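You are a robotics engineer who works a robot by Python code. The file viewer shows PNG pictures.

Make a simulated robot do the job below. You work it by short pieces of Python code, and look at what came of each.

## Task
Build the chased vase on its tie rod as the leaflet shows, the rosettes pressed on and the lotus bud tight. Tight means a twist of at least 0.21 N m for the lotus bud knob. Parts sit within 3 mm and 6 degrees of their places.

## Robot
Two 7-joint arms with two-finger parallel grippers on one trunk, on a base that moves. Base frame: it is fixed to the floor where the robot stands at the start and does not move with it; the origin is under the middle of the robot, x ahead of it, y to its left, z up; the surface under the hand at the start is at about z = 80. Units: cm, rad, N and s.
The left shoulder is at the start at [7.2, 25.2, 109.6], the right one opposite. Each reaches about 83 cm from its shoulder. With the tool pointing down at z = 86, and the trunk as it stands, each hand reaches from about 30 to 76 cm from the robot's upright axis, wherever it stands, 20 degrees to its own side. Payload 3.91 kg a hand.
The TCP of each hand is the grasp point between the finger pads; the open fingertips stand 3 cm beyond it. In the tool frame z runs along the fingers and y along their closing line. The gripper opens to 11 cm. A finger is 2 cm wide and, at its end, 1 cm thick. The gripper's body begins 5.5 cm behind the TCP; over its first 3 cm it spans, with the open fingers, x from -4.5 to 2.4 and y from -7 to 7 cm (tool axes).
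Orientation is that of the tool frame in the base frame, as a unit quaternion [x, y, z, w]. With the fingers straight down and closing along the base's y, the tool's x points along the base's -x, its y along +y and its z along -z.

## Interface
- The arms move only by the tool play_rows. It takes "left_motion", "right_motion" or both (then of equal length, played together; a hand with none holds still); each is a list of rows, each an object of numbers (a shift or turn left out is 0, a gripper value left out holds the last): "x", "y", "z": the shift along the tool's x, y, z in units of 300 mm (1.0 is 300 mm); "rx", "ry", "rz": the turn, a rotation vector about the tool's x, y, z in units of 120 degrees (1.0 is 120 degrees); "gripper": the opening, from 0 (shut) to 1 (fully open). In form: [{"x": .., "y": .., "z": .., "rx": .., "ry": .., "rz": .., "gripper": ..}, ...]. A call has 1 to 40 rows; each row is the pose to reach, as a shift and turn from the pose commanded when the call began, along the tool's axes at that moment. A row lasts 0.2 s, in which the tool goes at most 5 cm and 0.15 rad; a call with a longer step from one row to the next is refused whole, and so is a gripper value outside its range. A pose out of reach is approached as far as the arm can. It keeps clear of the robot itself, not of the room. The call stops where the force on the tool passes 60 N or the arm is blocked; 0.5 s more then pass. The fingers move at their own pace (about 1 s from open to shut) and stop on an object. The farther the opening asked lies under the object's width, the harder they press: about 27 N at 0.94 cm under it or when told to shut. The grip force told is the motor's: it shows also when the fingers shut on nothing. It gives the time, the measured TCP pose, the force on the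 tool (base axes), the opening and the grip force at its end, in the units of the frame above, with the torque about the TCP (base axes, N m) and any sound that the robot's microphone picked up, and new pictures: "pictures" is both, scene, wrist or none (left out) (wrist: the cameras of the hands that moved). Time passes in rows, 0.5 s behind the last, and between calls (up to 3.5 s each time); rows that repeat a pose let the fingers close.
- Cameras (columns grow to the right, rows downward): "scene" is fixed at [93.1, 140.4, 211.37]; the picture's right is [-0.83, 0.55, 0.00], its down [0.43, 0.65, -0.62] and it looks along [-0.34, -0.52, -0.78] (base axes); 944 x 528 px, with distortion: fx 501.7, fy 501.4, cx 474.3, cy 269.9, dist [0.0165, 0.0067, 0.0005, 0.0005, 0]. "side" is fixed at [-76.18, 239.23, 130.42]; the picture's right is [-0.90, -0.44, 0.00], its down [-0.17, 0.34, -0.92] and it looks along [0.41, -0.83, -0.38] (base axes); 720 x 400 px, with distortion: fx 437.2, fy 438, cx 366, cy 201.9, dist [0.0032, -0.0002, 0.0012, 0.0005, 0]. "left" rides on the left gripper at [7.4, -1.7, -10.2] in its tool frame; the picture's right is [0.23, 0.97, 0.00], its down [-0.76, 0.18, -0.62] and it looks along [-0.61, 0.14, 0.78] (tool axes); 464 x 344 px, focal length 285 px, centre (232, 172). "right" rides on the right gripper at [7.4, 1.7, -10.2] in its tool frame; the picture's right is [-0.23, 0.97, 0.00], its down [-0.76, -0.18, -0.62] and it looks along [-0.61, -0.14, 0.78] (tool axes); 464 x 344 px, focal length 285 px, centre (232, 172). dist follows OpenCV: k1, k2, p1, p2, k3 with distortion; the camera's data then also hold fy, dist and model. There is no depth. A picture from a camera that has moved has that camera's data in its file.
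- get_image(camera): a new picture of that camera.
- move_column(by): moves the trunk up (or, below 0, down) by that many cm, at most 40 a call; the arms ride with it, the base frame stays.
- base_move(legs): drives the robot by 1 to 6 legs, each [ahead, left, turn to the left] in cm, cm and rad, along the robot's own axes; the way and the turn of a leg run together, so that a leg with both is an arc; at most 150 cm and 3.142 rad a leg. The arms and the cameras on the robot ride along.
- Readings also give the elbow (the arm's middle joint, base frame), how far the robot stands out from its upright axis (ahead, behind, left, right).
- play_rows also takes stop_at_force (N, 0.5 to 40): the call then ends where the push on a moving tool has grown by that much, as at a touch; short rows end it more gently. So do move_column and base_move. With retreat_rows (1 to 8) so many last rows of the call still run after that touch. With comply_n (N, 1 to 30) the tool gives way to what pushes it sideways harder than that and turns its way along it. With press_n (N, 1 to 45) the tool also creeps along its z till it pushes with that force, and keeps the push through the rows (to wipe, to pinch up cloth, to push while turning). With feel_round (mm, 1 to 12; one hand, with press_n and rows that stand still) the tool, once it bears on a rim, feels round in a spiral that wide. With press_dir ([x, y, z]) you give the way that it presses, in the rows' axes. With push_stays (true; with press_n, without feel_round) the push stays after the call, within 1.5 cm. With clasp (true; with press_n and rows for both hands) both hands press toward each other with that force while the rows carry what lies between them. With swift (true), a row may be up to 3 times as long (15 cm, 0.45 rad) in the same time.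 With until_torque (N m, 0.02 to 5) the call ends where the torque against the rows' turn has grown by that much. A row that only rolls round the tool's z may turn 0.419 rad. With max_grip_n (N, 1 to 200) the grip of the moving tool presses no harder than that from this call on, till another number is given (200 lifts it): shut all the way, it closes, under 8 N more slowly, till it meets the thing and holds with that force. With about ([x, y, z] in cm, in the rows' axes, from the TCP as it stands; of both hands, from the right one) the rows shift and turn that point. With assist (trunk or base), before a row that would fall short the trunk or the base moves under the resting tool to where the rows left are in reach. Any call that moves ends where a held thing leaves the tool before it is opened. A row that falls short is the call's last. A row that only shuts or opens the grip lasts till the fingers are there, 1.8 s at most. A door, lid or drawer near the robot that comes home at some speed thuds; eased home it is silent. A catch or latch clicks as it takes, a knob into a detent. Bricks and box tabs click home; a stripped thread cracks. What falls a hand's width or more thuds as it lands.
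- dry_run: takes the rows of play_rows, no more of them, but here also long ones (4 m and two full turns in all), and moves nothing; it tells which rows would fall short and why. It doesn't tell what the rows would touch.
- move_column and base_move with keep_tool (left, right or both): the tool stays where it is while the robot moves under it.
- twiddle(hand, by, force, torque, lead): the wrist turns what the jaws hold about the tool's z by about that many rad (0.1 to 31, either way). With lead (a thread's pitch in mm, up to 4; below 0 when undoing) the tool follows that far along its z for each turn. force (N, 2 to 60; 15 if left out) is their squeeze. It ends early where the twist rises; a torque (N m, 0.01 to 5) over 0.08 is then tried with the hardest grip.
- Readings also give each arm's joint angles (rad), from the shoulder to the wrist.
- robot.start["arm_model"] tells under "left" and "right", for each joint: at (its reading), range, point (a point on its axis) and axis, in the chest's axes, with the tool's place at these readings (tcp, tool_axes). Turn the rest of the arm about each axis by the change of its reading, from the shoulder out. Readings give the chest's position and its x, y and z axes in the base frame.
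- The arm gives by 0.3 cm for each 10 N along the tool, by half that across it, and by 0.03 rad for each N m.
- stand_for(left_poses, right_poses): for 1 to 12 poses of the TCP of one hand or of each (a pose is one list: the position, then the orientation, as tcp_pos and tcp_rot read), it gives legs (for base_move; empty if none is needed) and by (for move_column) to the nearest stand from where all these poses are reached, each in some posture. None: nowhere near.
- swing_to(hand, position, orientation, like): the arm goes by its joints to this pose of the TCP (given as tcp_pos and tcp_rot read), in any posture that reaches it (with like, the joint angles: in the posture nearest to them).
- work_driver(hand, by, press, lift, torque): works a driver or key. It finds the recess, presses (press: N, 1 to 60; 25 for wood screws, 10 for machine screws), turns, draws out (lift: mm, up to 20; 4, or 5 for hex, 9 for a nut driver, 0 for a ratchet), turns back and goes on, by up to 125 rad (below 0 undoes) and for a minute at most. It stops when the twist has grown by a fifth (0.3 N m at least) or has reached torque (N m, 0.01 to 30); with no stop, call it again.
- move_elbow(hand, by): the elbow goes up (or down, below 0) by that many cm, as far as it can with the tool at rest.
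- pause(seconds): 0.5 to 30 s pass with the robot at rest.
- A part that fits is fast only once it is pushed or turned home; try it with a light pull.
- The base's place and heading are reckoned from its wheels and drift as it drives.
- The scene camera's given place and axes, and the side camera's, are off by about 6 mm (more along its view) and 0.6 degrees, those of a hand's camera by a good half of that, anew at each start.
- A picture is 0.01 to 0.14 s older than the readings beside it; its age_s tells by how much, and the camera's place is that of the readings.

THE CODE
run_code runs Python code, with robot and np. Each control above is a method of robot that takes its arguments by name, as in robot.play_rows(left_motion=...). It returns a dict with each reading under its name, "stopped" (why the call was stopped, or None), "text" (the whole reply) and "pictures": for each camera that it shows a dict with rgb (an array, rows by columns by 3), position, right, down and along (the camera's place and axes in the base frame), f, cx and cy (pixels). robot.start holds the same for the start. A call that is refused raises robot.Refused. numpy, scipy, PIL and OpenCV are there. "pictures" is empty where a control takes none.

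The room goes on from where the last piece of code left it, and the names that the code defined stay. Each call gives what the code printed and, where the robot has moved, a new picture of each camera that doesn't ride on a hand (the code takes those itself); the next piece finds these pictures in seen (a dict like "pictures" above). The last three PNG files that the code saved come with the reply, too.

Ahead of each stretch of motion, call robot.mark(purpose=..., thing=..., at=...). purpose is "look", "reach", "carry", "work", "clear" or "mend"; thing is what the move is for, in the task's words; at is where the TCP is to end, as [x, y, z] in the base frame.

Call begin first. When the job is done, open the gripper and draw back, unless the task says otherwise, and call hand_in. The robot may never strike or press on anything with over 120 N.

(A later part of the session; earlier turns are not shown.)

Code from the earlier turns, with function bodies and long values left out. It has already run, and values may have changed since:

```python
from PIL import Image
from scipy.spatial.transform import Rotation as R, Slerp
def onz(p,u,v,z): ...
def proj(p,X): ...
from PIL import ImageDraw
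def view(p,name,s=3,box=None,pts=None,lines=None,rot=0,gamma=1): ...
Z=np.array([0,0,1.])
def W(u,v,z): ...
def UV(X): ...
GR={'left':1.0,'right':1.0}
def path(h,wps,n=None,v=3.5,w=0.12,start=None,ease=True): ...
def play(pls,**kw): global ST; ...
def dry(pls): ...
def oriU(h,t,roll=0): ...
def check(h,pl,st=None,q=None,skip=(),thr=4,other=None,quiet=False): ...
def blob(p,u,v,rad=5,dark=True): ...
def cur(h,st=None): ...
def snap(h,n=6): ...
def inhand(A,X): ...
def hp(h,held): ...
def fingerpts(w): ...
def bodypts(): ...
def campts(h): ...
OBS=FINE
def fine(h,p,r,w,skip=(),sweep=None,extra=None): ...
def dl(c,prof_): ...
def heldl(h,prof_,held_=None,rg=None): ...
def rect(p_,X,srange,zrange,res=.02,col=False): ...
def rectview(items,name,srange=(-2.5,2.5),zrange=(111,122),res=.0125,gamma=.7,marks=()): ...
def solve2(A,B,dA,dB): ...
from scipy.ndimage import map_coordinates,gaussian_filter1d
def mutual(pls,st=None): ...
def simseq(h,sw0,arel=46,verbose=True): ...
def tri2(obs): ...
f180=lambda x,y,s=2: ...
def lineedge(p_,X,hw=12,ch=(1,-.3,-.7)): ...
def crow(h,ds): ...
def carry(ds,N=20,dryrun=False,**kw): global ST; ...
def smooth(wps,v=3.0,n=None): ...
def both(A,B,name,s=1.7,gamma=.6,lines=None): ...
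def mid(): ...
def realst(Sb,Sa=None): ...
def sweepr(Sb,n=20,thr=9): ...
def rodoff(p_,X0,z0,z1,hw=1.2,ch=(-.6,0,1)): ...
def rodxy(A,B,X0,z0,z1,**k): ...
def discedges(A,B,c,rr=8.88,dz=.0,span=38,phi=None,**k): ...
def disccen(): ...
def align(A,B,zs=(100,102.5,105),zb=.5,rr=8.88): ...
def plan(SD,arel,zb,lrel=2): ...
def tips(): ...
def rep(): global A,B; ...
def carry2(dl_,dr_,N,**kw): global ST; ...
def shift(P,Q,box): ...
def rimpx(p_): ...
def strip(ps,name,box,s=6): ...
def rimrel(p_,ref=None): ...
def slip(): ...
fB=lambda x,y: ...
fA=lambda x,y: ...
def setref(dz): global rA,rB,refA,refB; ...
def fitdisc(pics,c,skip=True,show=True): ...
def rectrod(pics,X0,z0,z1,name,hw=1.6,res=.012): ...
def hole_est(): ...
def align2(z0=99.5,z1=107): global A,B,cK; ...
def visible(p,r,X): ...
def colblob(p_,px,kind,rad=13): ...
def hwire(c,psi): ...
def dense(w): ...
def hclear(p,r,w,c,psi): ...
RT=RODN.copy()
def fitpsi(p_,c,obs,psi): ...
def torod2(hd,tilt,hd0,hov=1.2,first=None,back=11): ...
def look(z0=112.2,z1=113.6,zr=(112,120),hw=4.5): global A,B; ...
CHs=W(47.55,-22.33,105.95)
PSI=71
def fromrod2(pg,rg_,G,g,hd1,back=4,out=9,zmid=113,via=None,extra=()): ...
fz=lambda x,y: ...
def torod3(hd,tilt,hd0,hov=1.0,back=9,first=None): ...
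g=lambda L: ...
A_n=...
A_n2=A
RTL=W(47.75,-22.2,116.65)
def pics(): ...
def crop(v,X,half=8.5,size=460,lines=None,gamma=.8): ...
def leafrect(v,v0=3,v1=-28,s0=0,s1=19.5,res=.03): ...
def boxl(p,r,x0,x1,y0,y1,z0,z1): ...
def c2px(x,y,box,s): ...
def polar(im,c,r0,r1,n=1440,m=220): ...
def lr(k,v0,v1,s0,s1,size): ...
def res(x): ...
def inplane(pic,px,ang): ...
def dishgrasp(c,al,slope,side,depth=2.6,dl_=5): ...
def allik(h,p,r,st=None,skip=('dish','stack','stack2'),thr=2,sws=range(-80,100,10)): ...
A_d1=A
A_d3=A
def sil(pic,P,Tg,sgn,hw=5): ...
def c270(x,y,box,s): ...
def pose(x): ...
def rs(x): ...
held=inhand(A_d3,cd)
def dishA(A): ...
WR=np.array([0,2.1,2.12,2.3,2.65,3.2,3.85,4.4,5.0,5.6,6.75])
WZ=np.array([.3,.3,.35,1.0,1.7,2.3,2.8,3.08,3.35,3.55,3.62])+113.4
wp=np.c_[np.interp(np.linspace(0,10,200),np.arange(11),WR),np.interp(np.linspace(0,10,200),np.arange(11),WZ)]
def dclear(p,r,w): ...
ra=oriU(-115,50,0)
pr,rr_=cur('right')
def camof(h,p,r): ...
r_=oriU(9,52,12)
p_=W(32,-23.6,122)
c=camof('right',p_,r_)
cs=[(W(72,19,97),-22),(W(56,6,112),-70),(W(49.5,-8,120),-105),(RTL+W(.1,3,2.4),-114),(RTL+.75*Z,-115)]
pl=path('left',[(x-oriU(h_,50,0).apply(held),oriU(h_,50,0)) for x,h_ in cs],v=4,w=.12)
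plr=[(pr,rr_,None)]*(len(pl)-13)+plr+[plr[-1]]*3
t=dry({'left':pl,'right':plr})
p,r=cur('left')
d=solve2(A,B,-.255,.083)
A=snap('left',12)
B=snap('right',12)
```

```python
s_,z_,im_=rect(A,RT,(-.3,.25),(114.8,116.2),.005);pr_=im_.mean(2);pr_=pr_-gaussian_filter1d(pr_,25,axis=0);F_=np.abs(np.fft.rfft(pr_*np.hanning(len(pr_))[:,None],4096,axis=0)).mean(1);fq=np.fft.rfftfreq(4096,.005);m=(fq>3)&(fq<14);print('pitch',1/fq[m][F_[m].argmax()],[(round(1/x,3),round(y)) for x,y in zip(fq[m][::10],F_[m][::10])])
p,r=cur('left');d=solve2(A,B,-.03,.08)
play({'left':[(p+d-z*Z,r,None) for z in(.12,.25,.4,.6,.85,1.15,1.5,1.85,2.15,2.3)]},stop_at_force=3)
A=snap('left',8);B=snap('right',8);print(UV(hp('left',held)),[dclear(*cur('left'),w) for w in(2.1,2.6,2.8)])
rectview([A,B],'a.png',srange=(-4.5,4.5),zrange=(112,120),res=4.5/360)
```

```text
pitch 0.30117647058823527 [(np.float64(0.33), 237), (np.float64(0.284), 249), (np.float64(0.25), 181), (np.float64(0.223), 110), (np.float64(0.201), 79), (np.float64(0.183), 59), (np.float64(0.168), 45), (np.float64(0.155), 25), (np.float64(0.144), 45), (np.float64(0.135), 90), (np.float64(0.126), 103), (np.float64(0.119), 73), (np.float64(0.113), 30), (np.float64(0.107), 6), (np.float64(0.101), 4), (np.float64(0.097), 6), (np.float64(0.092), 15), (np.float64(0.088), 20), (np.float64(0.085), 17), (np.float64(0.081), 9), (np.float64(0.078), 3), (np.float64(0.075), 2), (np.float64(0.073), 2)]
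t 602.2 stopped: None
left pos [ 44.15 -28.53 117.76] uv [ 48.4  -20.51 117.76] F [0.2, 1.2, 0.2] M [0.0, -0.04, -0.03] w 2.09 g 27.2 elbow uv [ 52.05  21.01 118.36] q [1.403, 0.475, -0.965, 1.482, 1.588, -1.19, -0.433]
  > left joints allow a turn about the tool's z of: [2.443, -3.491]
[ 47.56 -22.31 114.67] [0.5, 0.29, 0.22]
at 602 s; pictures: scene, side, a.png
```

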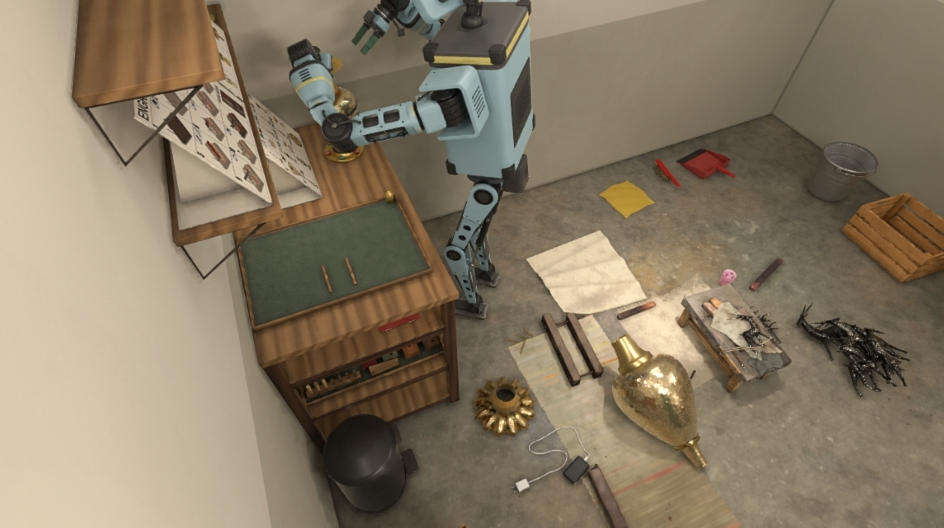

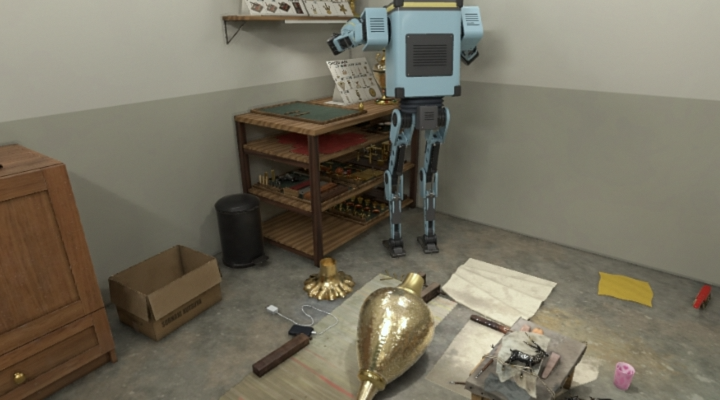

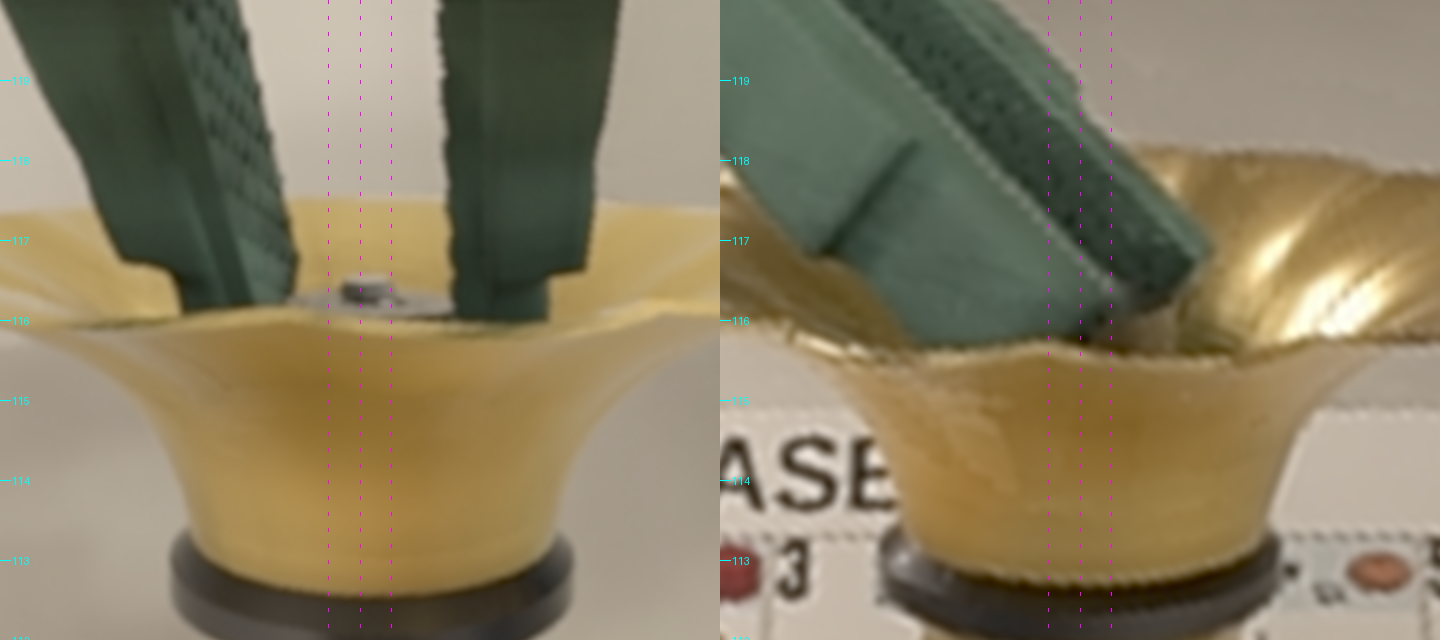

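```python
tipobs=[(A_n,f180(1001,478,2.5)),(A_n2,c2px(410,132,(0,0,130,130),6)),(A_d3,c270(917,490,(130,0,300,230),5)),(A_d1,c270(828,38,(130,0,300,230),5))]
PB=tri2(tipobs)
XB=np.array([PB[0],PB[1],80.85]);BD=[(1.35,0),(1.35,1.1),(1.62,2.3),(1.35,3.4),(.2,PB[2]-80.85)]
def brect(pic,c,hw=2.6,z0=-1,z1=6.5,res=.015):
    s,z,im=rect(pic,c,(-hw,hw),(c[2]+z0,c[2]+z1),res);I=Image.fromarray((255*(np.clip(im,0,255)/255)**.8).astype(np.uint8));d=ImageDraw.Draw(I)
    for zz in range(0,7):y=(z1-zz)/res;d.line((0,y,14,y),fill=(0,255,255));d.text((15,y-5),str(zz),fill=(0,255,255))
    for x in(-1.5,0,1.5):
        for y in range(0,I.height,16):d.line(((x+hw)/res,y,(x+hw)/res,y+3),fill=(255,0,255))
    return np.asarray(I)
Image.fromarray(np.hstack([brect(k,XB) for k in(A_n,A_n2,A_d3,A_d1)])).save('a.png')
for hd in(-90,-45):
  for z in(122,118):
    print(hd,z,[x[:4] for x in sorted(allik('left',W(47.76,-22.2,z),oriU(hd,0,0),sws=range(-20,100,15)),key=lambda x:x[1]) if x[2][5]<0])
```

```text
tri [39.58 14.98 85.91] [[-0.7, -0.7], [-0.8, -2.4], [-4.4, 2.6], [1.8, -1.7]] [[39.41, 14.78], [39.2, 14.63], [39.76, 15.99], [39.33, 13.86]]
-90 122 [(0.07, -20, [1.81, -0.03, -1.16, 0.78, 1.35, -1.94, -0.06], [43.0, 7.0, 131.0]), (0.17, -5, [1.9, 0.0, -1.4, 0.78, 1.59, -1.83, -0.05], [43.0, 7.0, 133.0]), (0.28, 10, [2.0, 0.01, -1.64, 0.78, 1.83, -1.73, -0.06], [43.0, 8.0, 135.0]), (0.37, 25, [2.09, -0.01, -1.89, 0.78, 2.07, -1.63, -0.1], [42.0, 8.0, 138.0]), (0.35, 40, [2.18, -0.05, -2.13, 0.78, 2.31, -1.55, -0.16], [41.0, 8.0, 140.0]), (0.2, 55, [2.26, -0.11, -2.36, 0.78, 2.55, -1.48, -0.24], [39.0, 7.0, 141.0])]
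-90 118 [(0.12, -20, [1.74, 0.01, -1.18, 0.87, 1.34, -1.89, -0.02], [44.0, 7.0, 128.0]), (0.23, -5, [1.84, 0.04, -1.42, 0.87, 1.57, -1.77, -0.01], [45.0, 8.0, 131.0]), (0.35, 10, [1.94, 0.04, -1.67, 0.87, 1.81, -1.66, -0.02], [44.0, 8.0, 133.0]), (0.42, 25, [2.05, 0.02, -1.91, 0.87, 2.04, -1.55, -0.06], [43.0, 8.0, 136.0]), (0.37, 40, [2.14, -0.03, -2.15, 0.87, 2.28, -1.46, -0.13], [42.0, 8.0, 138.0]), (0.18, 55, [2.22, -0.1, -2.38, 0.87, 2.53, -1.38, -0.21], [40.0, 7.0, 140.0])]
-45 122 [(0.07, -20, [1.81, -0.03, -1.16, 0.78, 1.35, -1.94, 0.73], [43.0, 7.0, 131.0]), (0.17, -5, [1.9, 0.0, -1.4, 0.78, 1.59, -1.83, 0.74], [43.0, 7.0, 133.0]), (0.28, 10, [2.0, 0.01, -1.64, 0.78, 1.83, -1.73, 0.72], [43.0, 8.0, 135.0]), (0.37, 25, [2.09, -0.01, -1.89, 0.78, 2.07, -1.63, 0.68], [42.0, 8.0, 138.0]), (0.35, 40, [2.18, -0.05, -2.13, 0.78, 2.31, -1.55, 0.63], [41.0, 8.0, 140.0]), (0.2, 55, [2.26, -0.11, -2.36, 0.78, 2.55, -1.48, 0.55], [39.0, 7.0, 141.0])]
-45 118 [(0.12, -20, [1.74, 0.01, -1.18, 0.87, 1.34, -1.89, 0.76], [44.0, 7.0, 128.0]), (0.23, -5, [1.84, 0.04, -1.42, 0.87, 1.57, -1.78, 0.78], [45.0, 8.0, 131.0]), (0.35, 10, [1.94, 0.04, -1.67, 0.87, 1.81, -1.66, 0.76], [44.0, 8.0, 133.0]), (0.42, 25, [2.05, 0.02, -1.91, 0.87, 2.04, -1.55, 0.72], [43.0, 8.0, 136.0]), (0.37, 40, [2.14, -0.03, -2.15, 0.87, 2.28, -1.46, 0.66], [42.0, 8.0, 138.0]), (0.18, 55, [2.22, -0.1, -2.38, 0.87, 2.53, -1.38, 0.57], [40.0, 7.0, 140.0])]
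at 602 s; pictures: a.png
```

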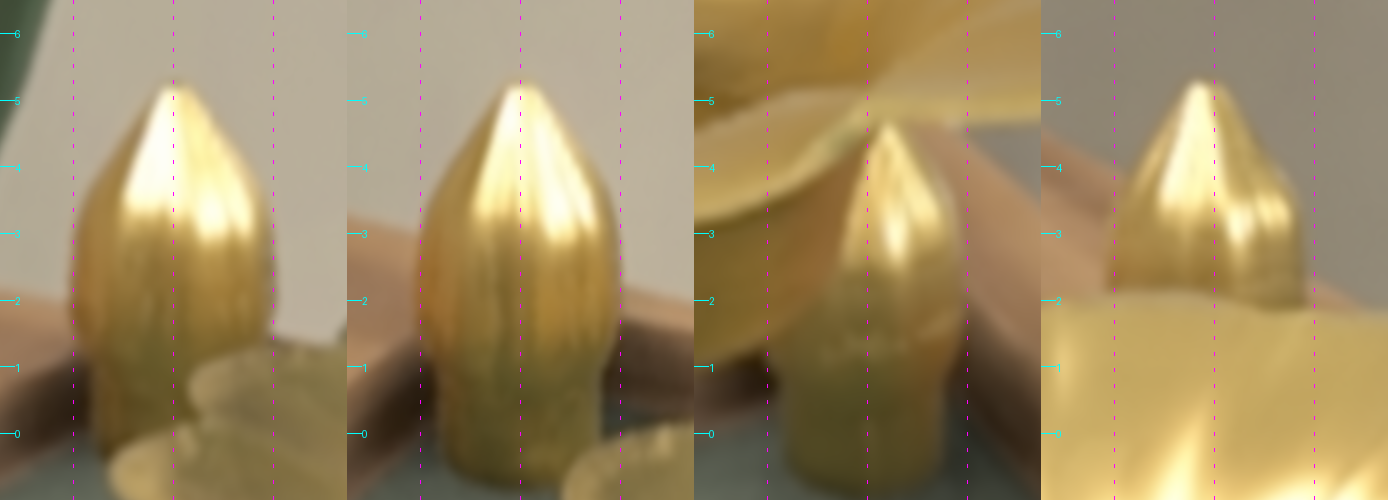

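```python
XB=W(39.7,15.1,80.85);BD=[(1.2,0),(1.22,.9),(1.53,2.1),(1.3,3.3),(.18,5.15)];OBS['bud']=(39.7,15.1,1.55,86.1)
p0,r0=cur('left');az0=r0.apply([0,0,1]);g0=2.75/11;G=5.0/11;GR['left']=g0
rg=oriU(-55,0,0);pg=XB+(1.35+2.98)*Z;rm=Slerp([0,1],R.concatenate([r0,rg]))
wps=[(p0-az0*1.2+1.2*Z,r0,g0),(p0-az0*4+2.6*Z,r0,g0),(W(49.5,-7,121),rm(.2),.35),(W(47,5,105),rm(.7),G),(pg+W(1.6,-1.8,8.5),rg,G),(pg+5*Z,rg,G)]
pl=[(p0,r0,g0)]*3+path('left',wps,v=4,w=.125);check('left',pl[3:]+[(pg,rg,G)],thr=5,skip=('stack',));t=dry({'left':pl+[(pg,rg,G)]});print(len(pl),t)
print([dclear(p,r,11*g_) for p,r,g_ in pl[2:12]],[hclear(p,r,11*g_,CHs,PSI) for p,r,g_ in pl[2:14]]);print(fine('left',pg,rg,5.0))
if t.startswith('every'):
    robot.mark(purpose='clear',thing='small grey spacer',at=pl[6][0].tolist())
    play({'left':pl[:7]});A_ss=snap('left',8)
    robot.mark(purpose='reach',thing='lotus bud',at=pg.tolist())
    play({'left':pl[7:]})
    A=snap('left',12);A_b=A;B=snap('right',12);B_s=B
    view(A,'a.png',4,box=(90,0,370,220),rot=180,gamma=.8,lines=dl(XB,BD));rectview([A_ss,B],'b.png',srange=(-4.5,4.5),zrange=(112,120),res=4.5/360)
```

```text
left n 18 err 0.02 0.000 q [ 0.86  1.07 -1.43  2.26  0.87 -1.37  1.  ] margin 0.14 j4 dq 0.14 elb [ 49.  43. 112.] {'rod': (2.6, 'finger', 0), 'table': (2.7, 'finger', 17), 'bud': (0.8, 'finger', 17), 'stack2': (0.9, 'finger', 0)}
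20 every row is in reach
[0.23, 1.01, 3.08, 3.22, 3.11, 5.34, 7.68, 10.27, 13.08, 14.78] [6.17, 6.76, 8.41, 8.8, 8.57, 9.64, 10.42, 11.01, 12.3, 14.27, 16.49, 19.2]
{'bud': 0.95, 'stack': 23.97, 'slat1': 24.05, 'slat2': 28.81, 'stack2': 26.05, 'trayrim': 0.38, 'back': 48.19}
t 604.7 stopped: None
left pos [ 47.34 -20.63 122.17] uv [ 50.18 -12.18 122.17] F [-0.3, -0.1, 0.5] M [0.02, -0.01, 0.01] w 3.28 g 0.2 elbow uv [ 53.82  27.38 121.05] q [1.463, 0.684, -0.923, 1.696, 1.651, -1.321, -0.22]
  > left joints allow a turn about the tool's z of: [2.793, -3.142]
t 607.8 stopped: None
left pos [41.75  8.31 90.31] uv [39.7  15.36 90.31] F [-0.2, 0.2, -0.5] M [-0.02, 0.01, 0.01] w 4.97 g 0.1 elbow uv [ 49.66  44.05 114.48] q [0.948, 1.124, -1.389, 2.377, 0.991, -1.454, 1.019]
  > left joints allow a turn about the tool's z of: [4.189, -2.094]
at 608 s; pictures: scene, side, a.png, b.png
```

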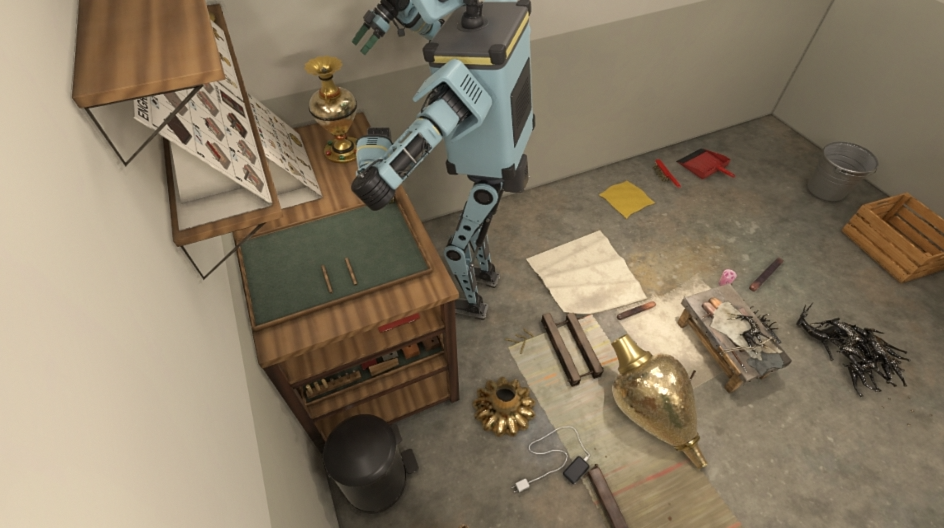

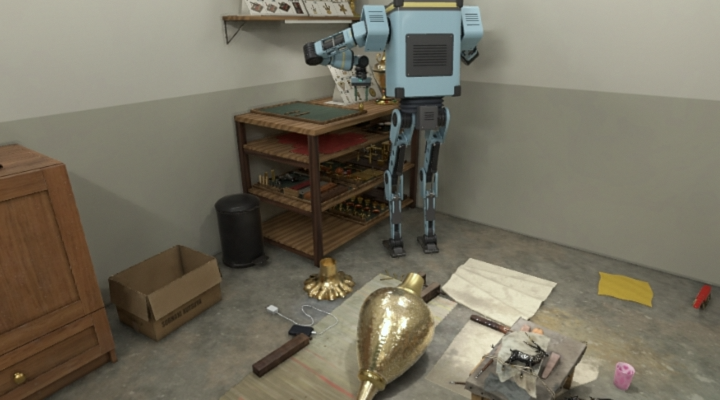

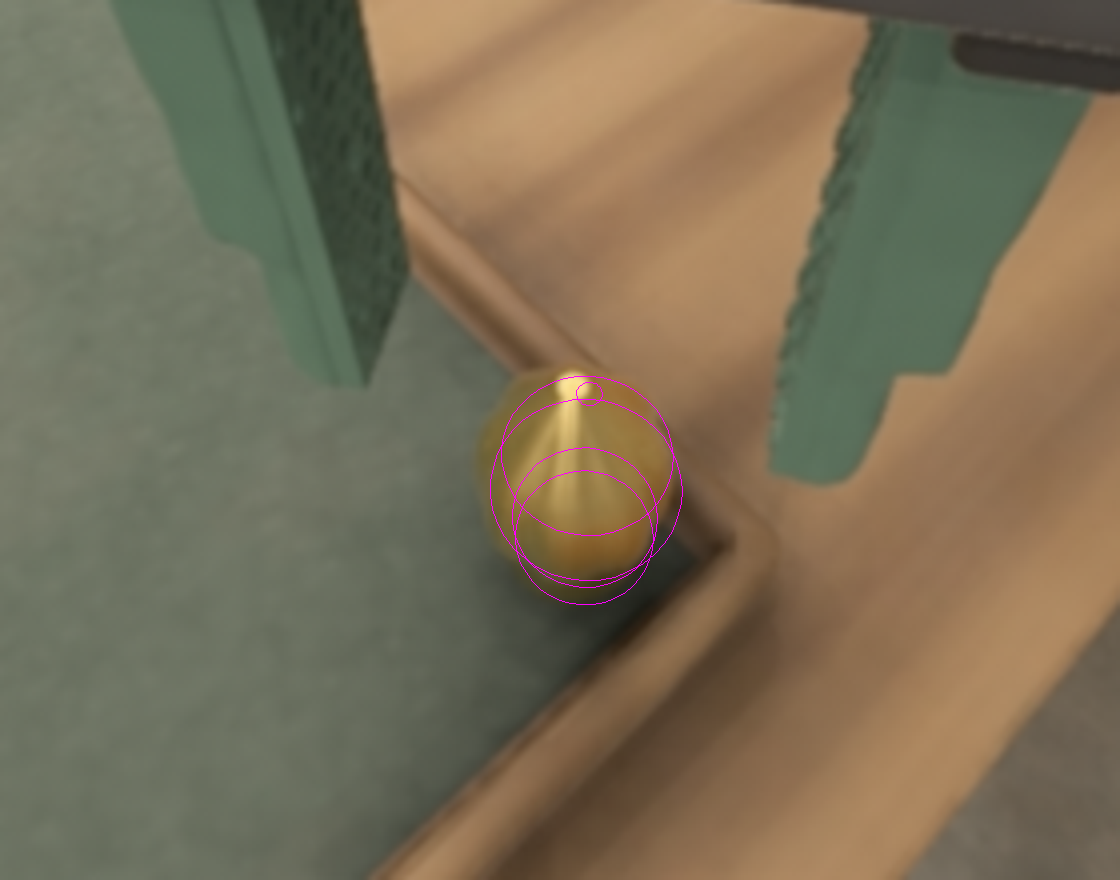

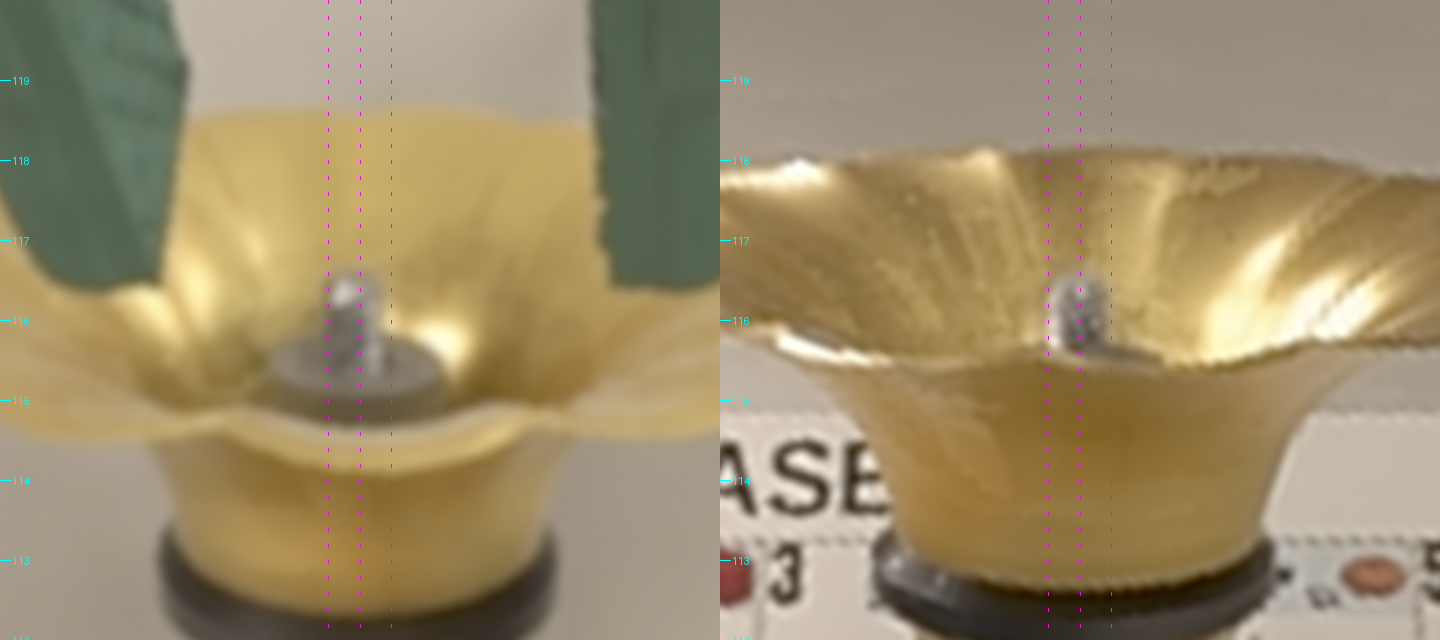

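```python
tb=c2px(573,386,(90,0,370,220),4)
PB=tri2([(A_b,tb),tipobs[0],tipobs[1]]);PB=tri2([(A_b,tb),tipobs[3]]);print([UV(onz(A_b,*tb,z)) for z in(85.7,85.85,86.0)])
XB=onz(A_b,*tb,85.8);XB[2]=80.85;BD=[(1.2,0),(1.22,.9),(1.53,2.1),(1.35,3.1),(.2,4.95)]
view(A_b,'a.png',10,box=(190,45,270,145),rot=180,gamma=.6,lines=dl(XB,BD));view(A_b,'b.png',10,box=(190,45,270,145),rot=180,gamma=.6)
```

```text
tri [39.94 15.13 86.11] [[-0.8, 1.5], [-0.4, 0.6], [-0.5, -1.5]] [[39.9, 15.23], [40.2, 15.28], [39.69, 14.92]]
tri [39.88 15.24 86.13] [[-0.1, -0.3], [-0.1, 0.2]] [[39.89, 15.24], [39.88, 15.3]]
[array([40.06, 15.07, 85.7 ]), array([40.  , 15.13, 85.85]), array([39.94, 15.19, 86.  ])]
at 608 s; pictures: a.png, b.png
```

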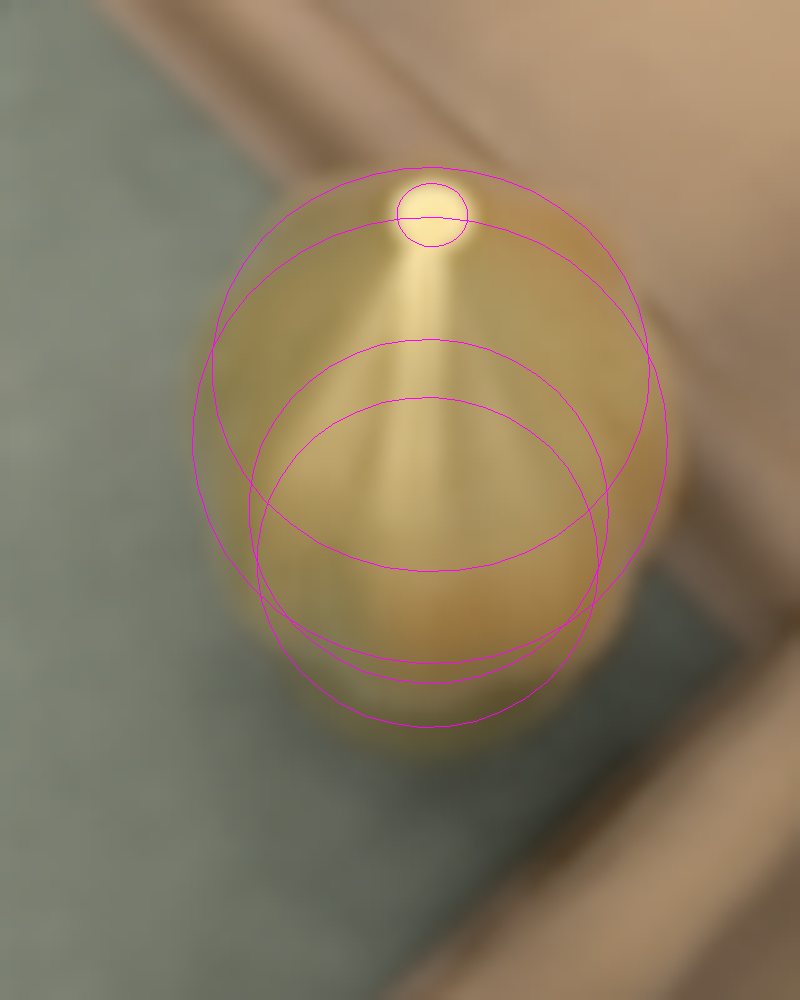

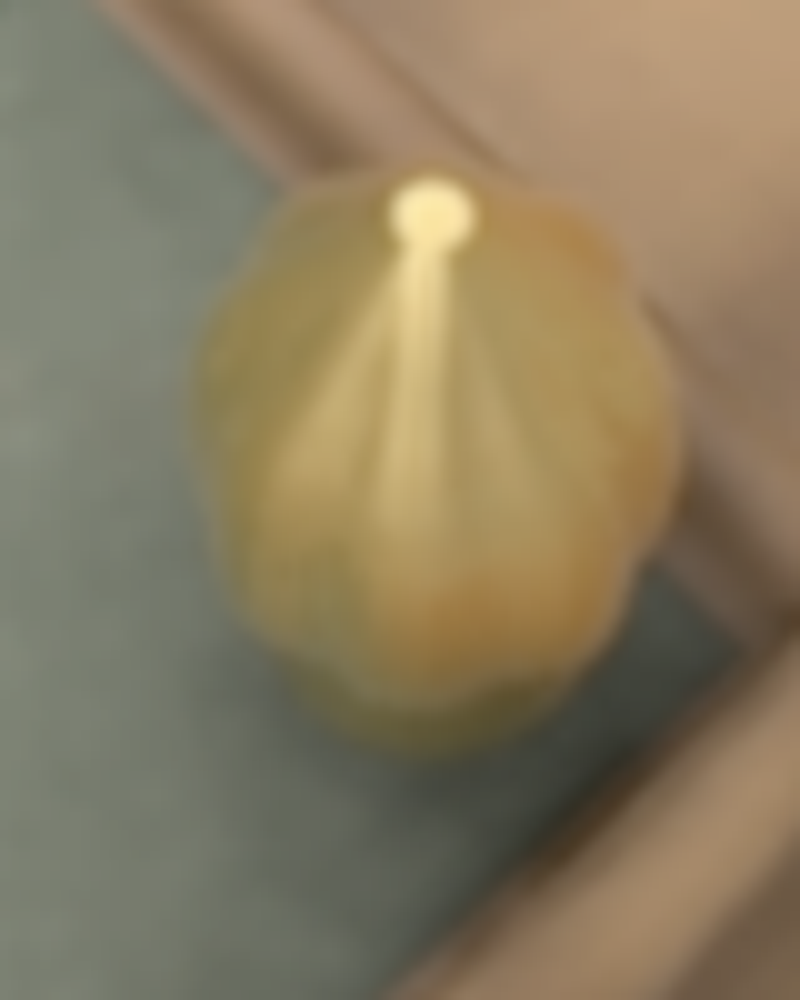

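```python
XB=W(39.87,15.27,80.85);BD=[(1.25,0),(1.25,.9),(1.58,2.3),(1.38,3.3),(.22,5.35)]
pg=XB+(1.4+2.98)*Z
robot.mark(purpose='reach',thing='lotus bud',at=pg.tolist())
play({'left':path('left',[(pg+2*Z,rg),(pg,rg)],v=1.2)},stop_at_force=3)
A=snap('left',12);A_b1=A;print('err',cur('left')[1].inv().apply(pg-cur('left')[0]),np.degrees((cur('left')[1].inv()*rg).as_rotvec()))
tb1=blob(A,*proj(A,XB+5.35*Z)[0],rad=7,dark=False);PB=tri2([(A_b,blob(A_b,*tb,rad=6,dark=False)),(A,tb1)]);print(inhand(A,PB))
view(A,'a.png',6,box=(150,80,310,210),rot=180,gamma=.7,lines=dl(XB,BD))
```

```text
t 610.4 stopped: None
left pos [41.84  8.08 85.26] uv [39.83 15.15 85.26] F [0.4, 0.2, 0.3] M [0.02, 0.0, 0.02] w 4.97 g 0.0 elbow uv [ 48.9   43.41 112.3 ] q [0.867, 1.066, -1.435, 2.26, 0.873, -1.379, 0.998]
  > left joints allow a turn about the tool's z of: [4.363, -2.094]
err [0.07 0.17 0.08] [ 0.42 -0.19 -0.15]
tri [39.75 15.35 86.42] [[-0.5, 0.0], [0.6, -0.1]] [[39.76, 15.37], [39.73, 15.33]]
[ 0.22  0.13 -1.1 ]
at 610 s; pictures: scene, side, a.png
```

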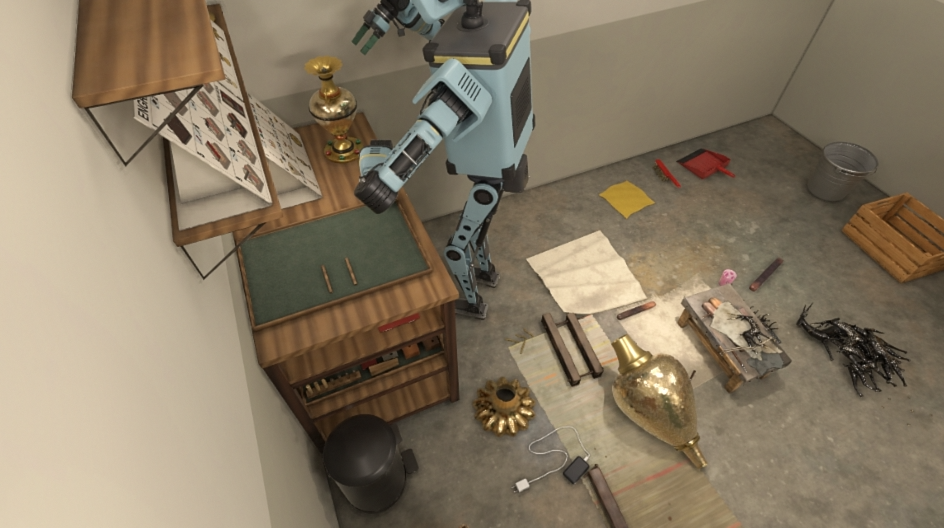

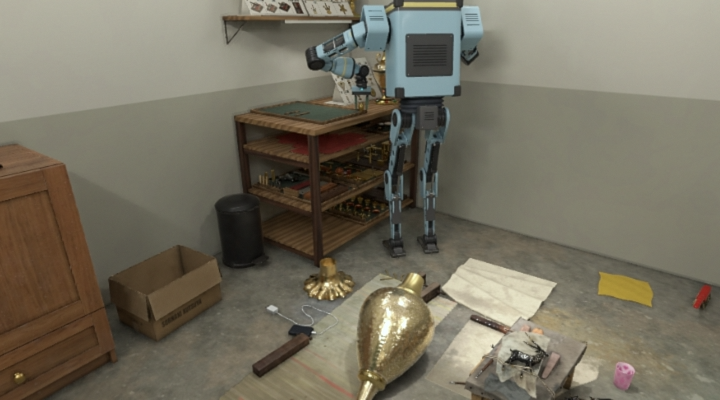

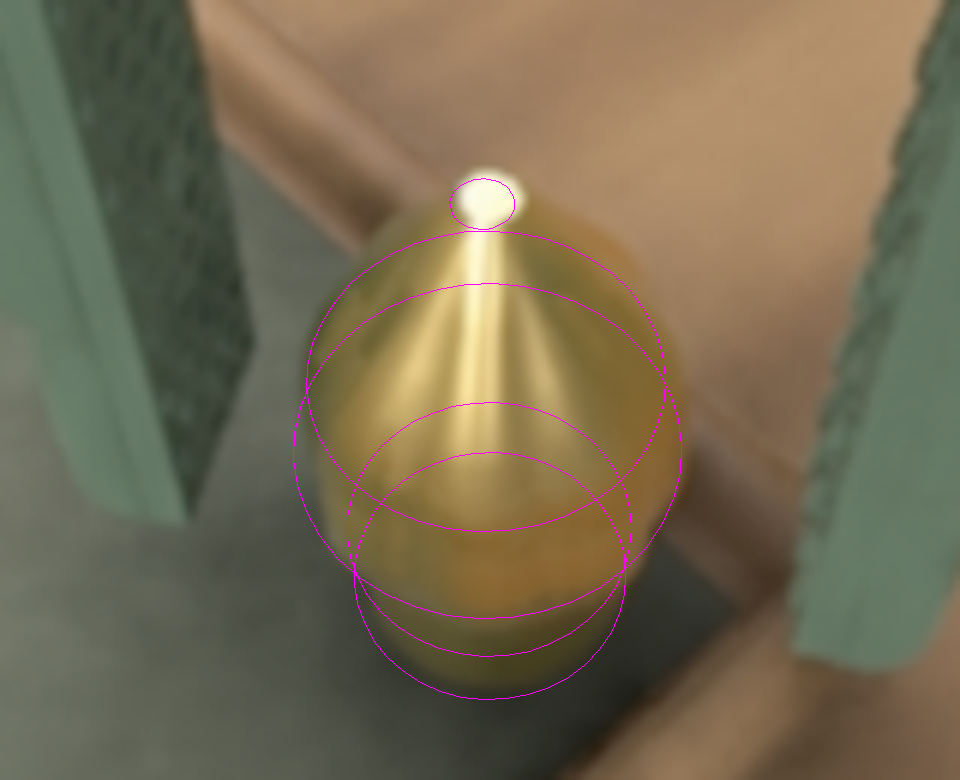

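```python
p,r=cur('left');play({'left':[(p,r,3.6/11),(p,r,2.8/11),(p,r,0.0),(p,r,0.0)]})
A=snap('left',12);A_b2=A;held=inhand(A,XB);print(held);held[:2]=0
tb2=blob(A,*tb1,rad=7,dark=False);print(tb1,tb2)
view(A,'b.png',6,box=(150,80,310,210),rot=180,gamma=.7,lines=heldl('left',BD))
p,r=cur('left');robot.mark(purpose='carry',thing='lotus bud',at=(RTL+.6*Z-r.apply(held)).tolist())
play({'left':path('left',[(p+2*Z,rg),(p+6*Z+W(1,-1.2,0),rg)],v=2)})
A=snap('left',12);A_b3=A;print(blob(A,*tb2,rad=7,dark=False))
view(A,'a.png',6,box=(150,80,310,210),rot=180,gamma=.7,lines=heldl('left',BD))
```

```text
t 611.6 stopped: None
left pos [41.85  8.1  85.27] uv [39.83 15.17 85.27] F [0.3, -0.3, -0.1] M [0.0, 0.01, -0.01] w 2.99 g 26.9 elbow uv [ 48.72  43.55 112.27] q [0.866, 1.07, -1.433, 2.262, 0.873, -1.372, 0.997]
  > left joints allow a turn about the tool's z of: [4.363, -2.094]
[0.03 0.12 4.43]
(np.float64(227.91179542165958), np.float64(176.22129073132385)) (np.float64(224.1594571451004), np.float64(175.93715607225184))
t 613.1 stopped: None
left pos [42.58  6.75 91.09] uv [40.79 13.97 91.09] F [-0.3, 0.7, -0.1] M [-0.05, -0.01, 0.01] w 2.99 g 26.4 elbow uv [ 49.87  43.12 114.79] q [0.986, 1.093, -1.377, 2.339, 1.033, -1.478, 0.998]
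  > left joints allow a turn about the tool's z of: [4.189, -2.094]
(np.float64(224.17722150757518), np.float64(175.21115345544388))
at 613 s; pictures: scene, side, b.png, a.png
```

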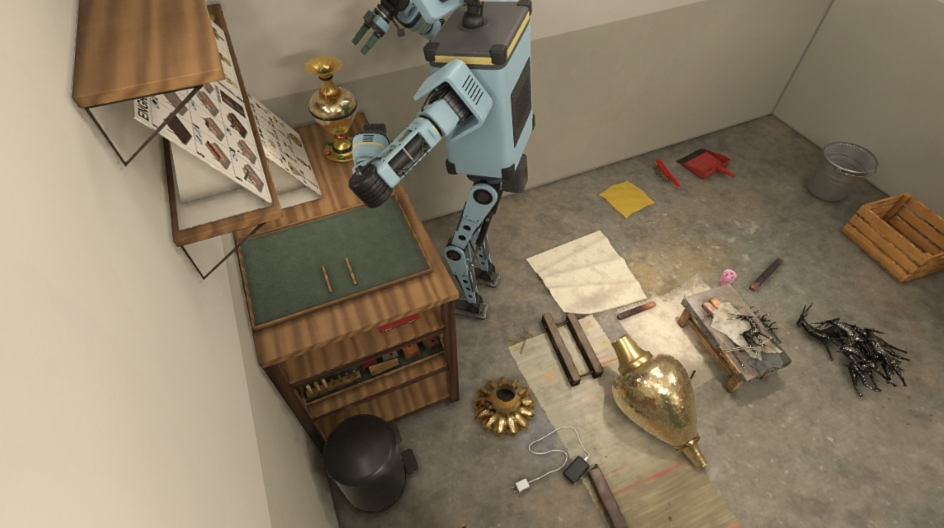

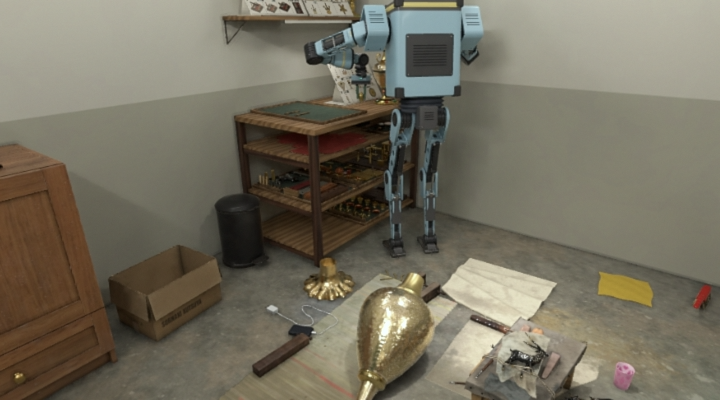

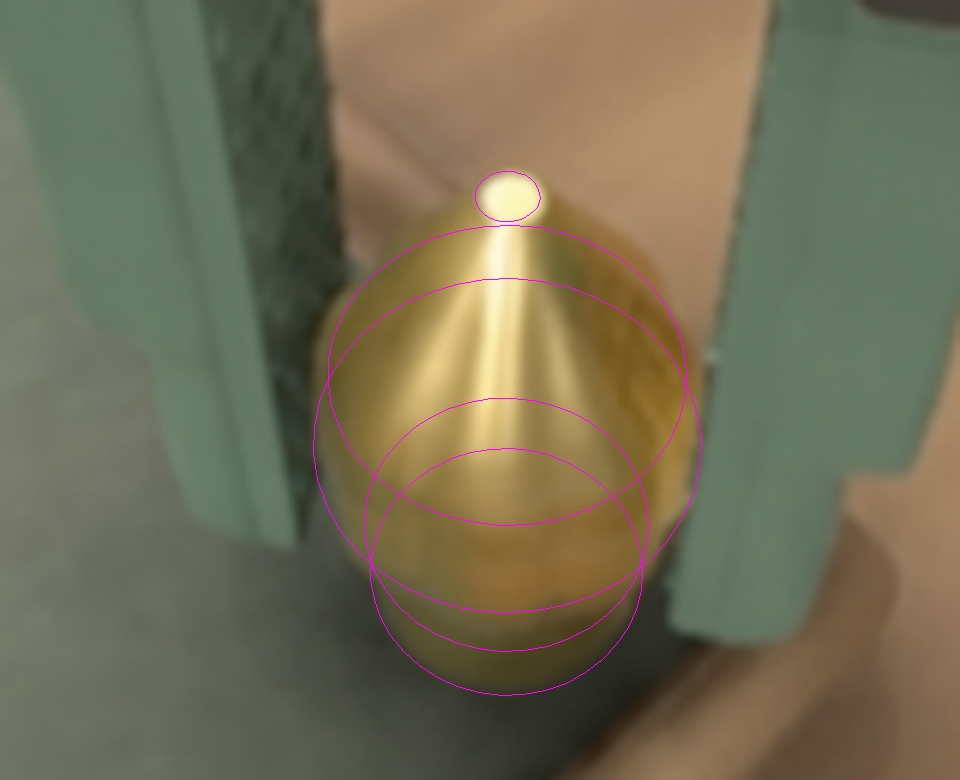

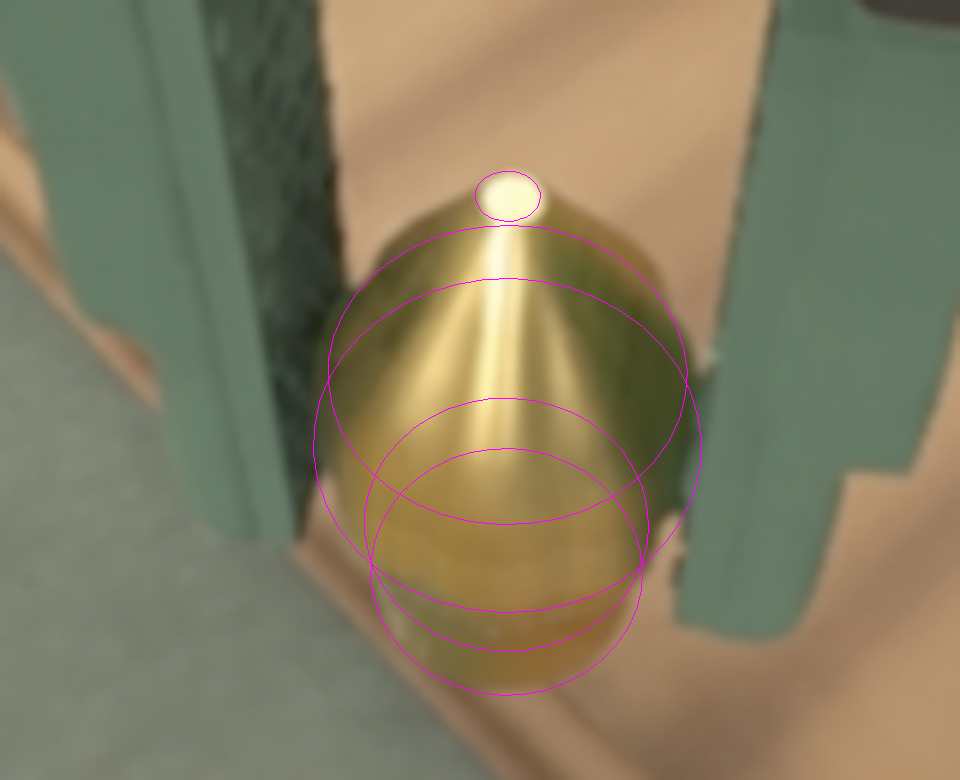

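```python
OBS.pop('bud',None)
ra=oriU(-55,0,0)
cs=[W(45.5,6,99),W(48,-6,115.5),RTL+W(.1,6.5,3.2),RTL+W(0,1,2.9),RTL+2.3*Z]
pl=path('left',[(x-ra.apply(held),ra) for x in cs],v=4);check('left',pl,thr=7);t=dry({'left':pl+[(pl[-1][0]-3.5*Z,ra,None)]});print(t,len(pl))
print([UV(p+r.apply(held)).round(1).tolist() for p,r,_ in pl[-9:]])
if t.startswith('every'):
    play({'left':pl})
    A=snap('left',12);B=snap('right',12);print(UV(hp('left',held)),np.degrees((cur('left')[1]*ra.inv()).as_rotvec()))
    rectview([A,B],'a.png',srange=(-4,4),zrange=(112,124),res=4/360);view(A,'b.png',2.5,rot=180,gamma=.9)
```

```text
left n 16 err 0.04 0.000 q [ 1.88 -0.04 -1.27  0.72  1.47 -1.9   0.53] margin 0.02 j6 dq 0.22 elb [ 42.   7. 133.] {'rod': (5.8, 'finger', 15), 'stack2': (5.3, 'finger', 15)}
every row is in reach 16
[[46.9, -0.2, 109.0], [47.4, -2.5, 112.0], [47.8, -4.9, 114.6], [48.2, -7.7, 116.7], [48.1, -11.2, 118.7], [47.9, -14.9, 119.8], [47.8, -18.6, 119.8], [47.7, -21.2, 119.5], [47.8, -22.2, 119.0]]
t 616.7 stopped: None
left pos [ 43.49 -29.91 123.61] uv [ 47.98 -21.99 123.61] F [-0.4, 0.0, -1.2] M [0.02, -0.02, -0.02] w 2.99 g 26.6 elbow uv [ 42.29   7.23 134.7 ] q [1.969, -0.016, -1.497, 0.717, 1.703, -1.815, 0.529]
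  > left joints allow a turn about the tool's z of: [3.491, -2.443]
[ 47.97 -22.01 119.25] [-0.02  0.23  0.32]
at 617 s; pictures: scene, side, a.png, b.png
```

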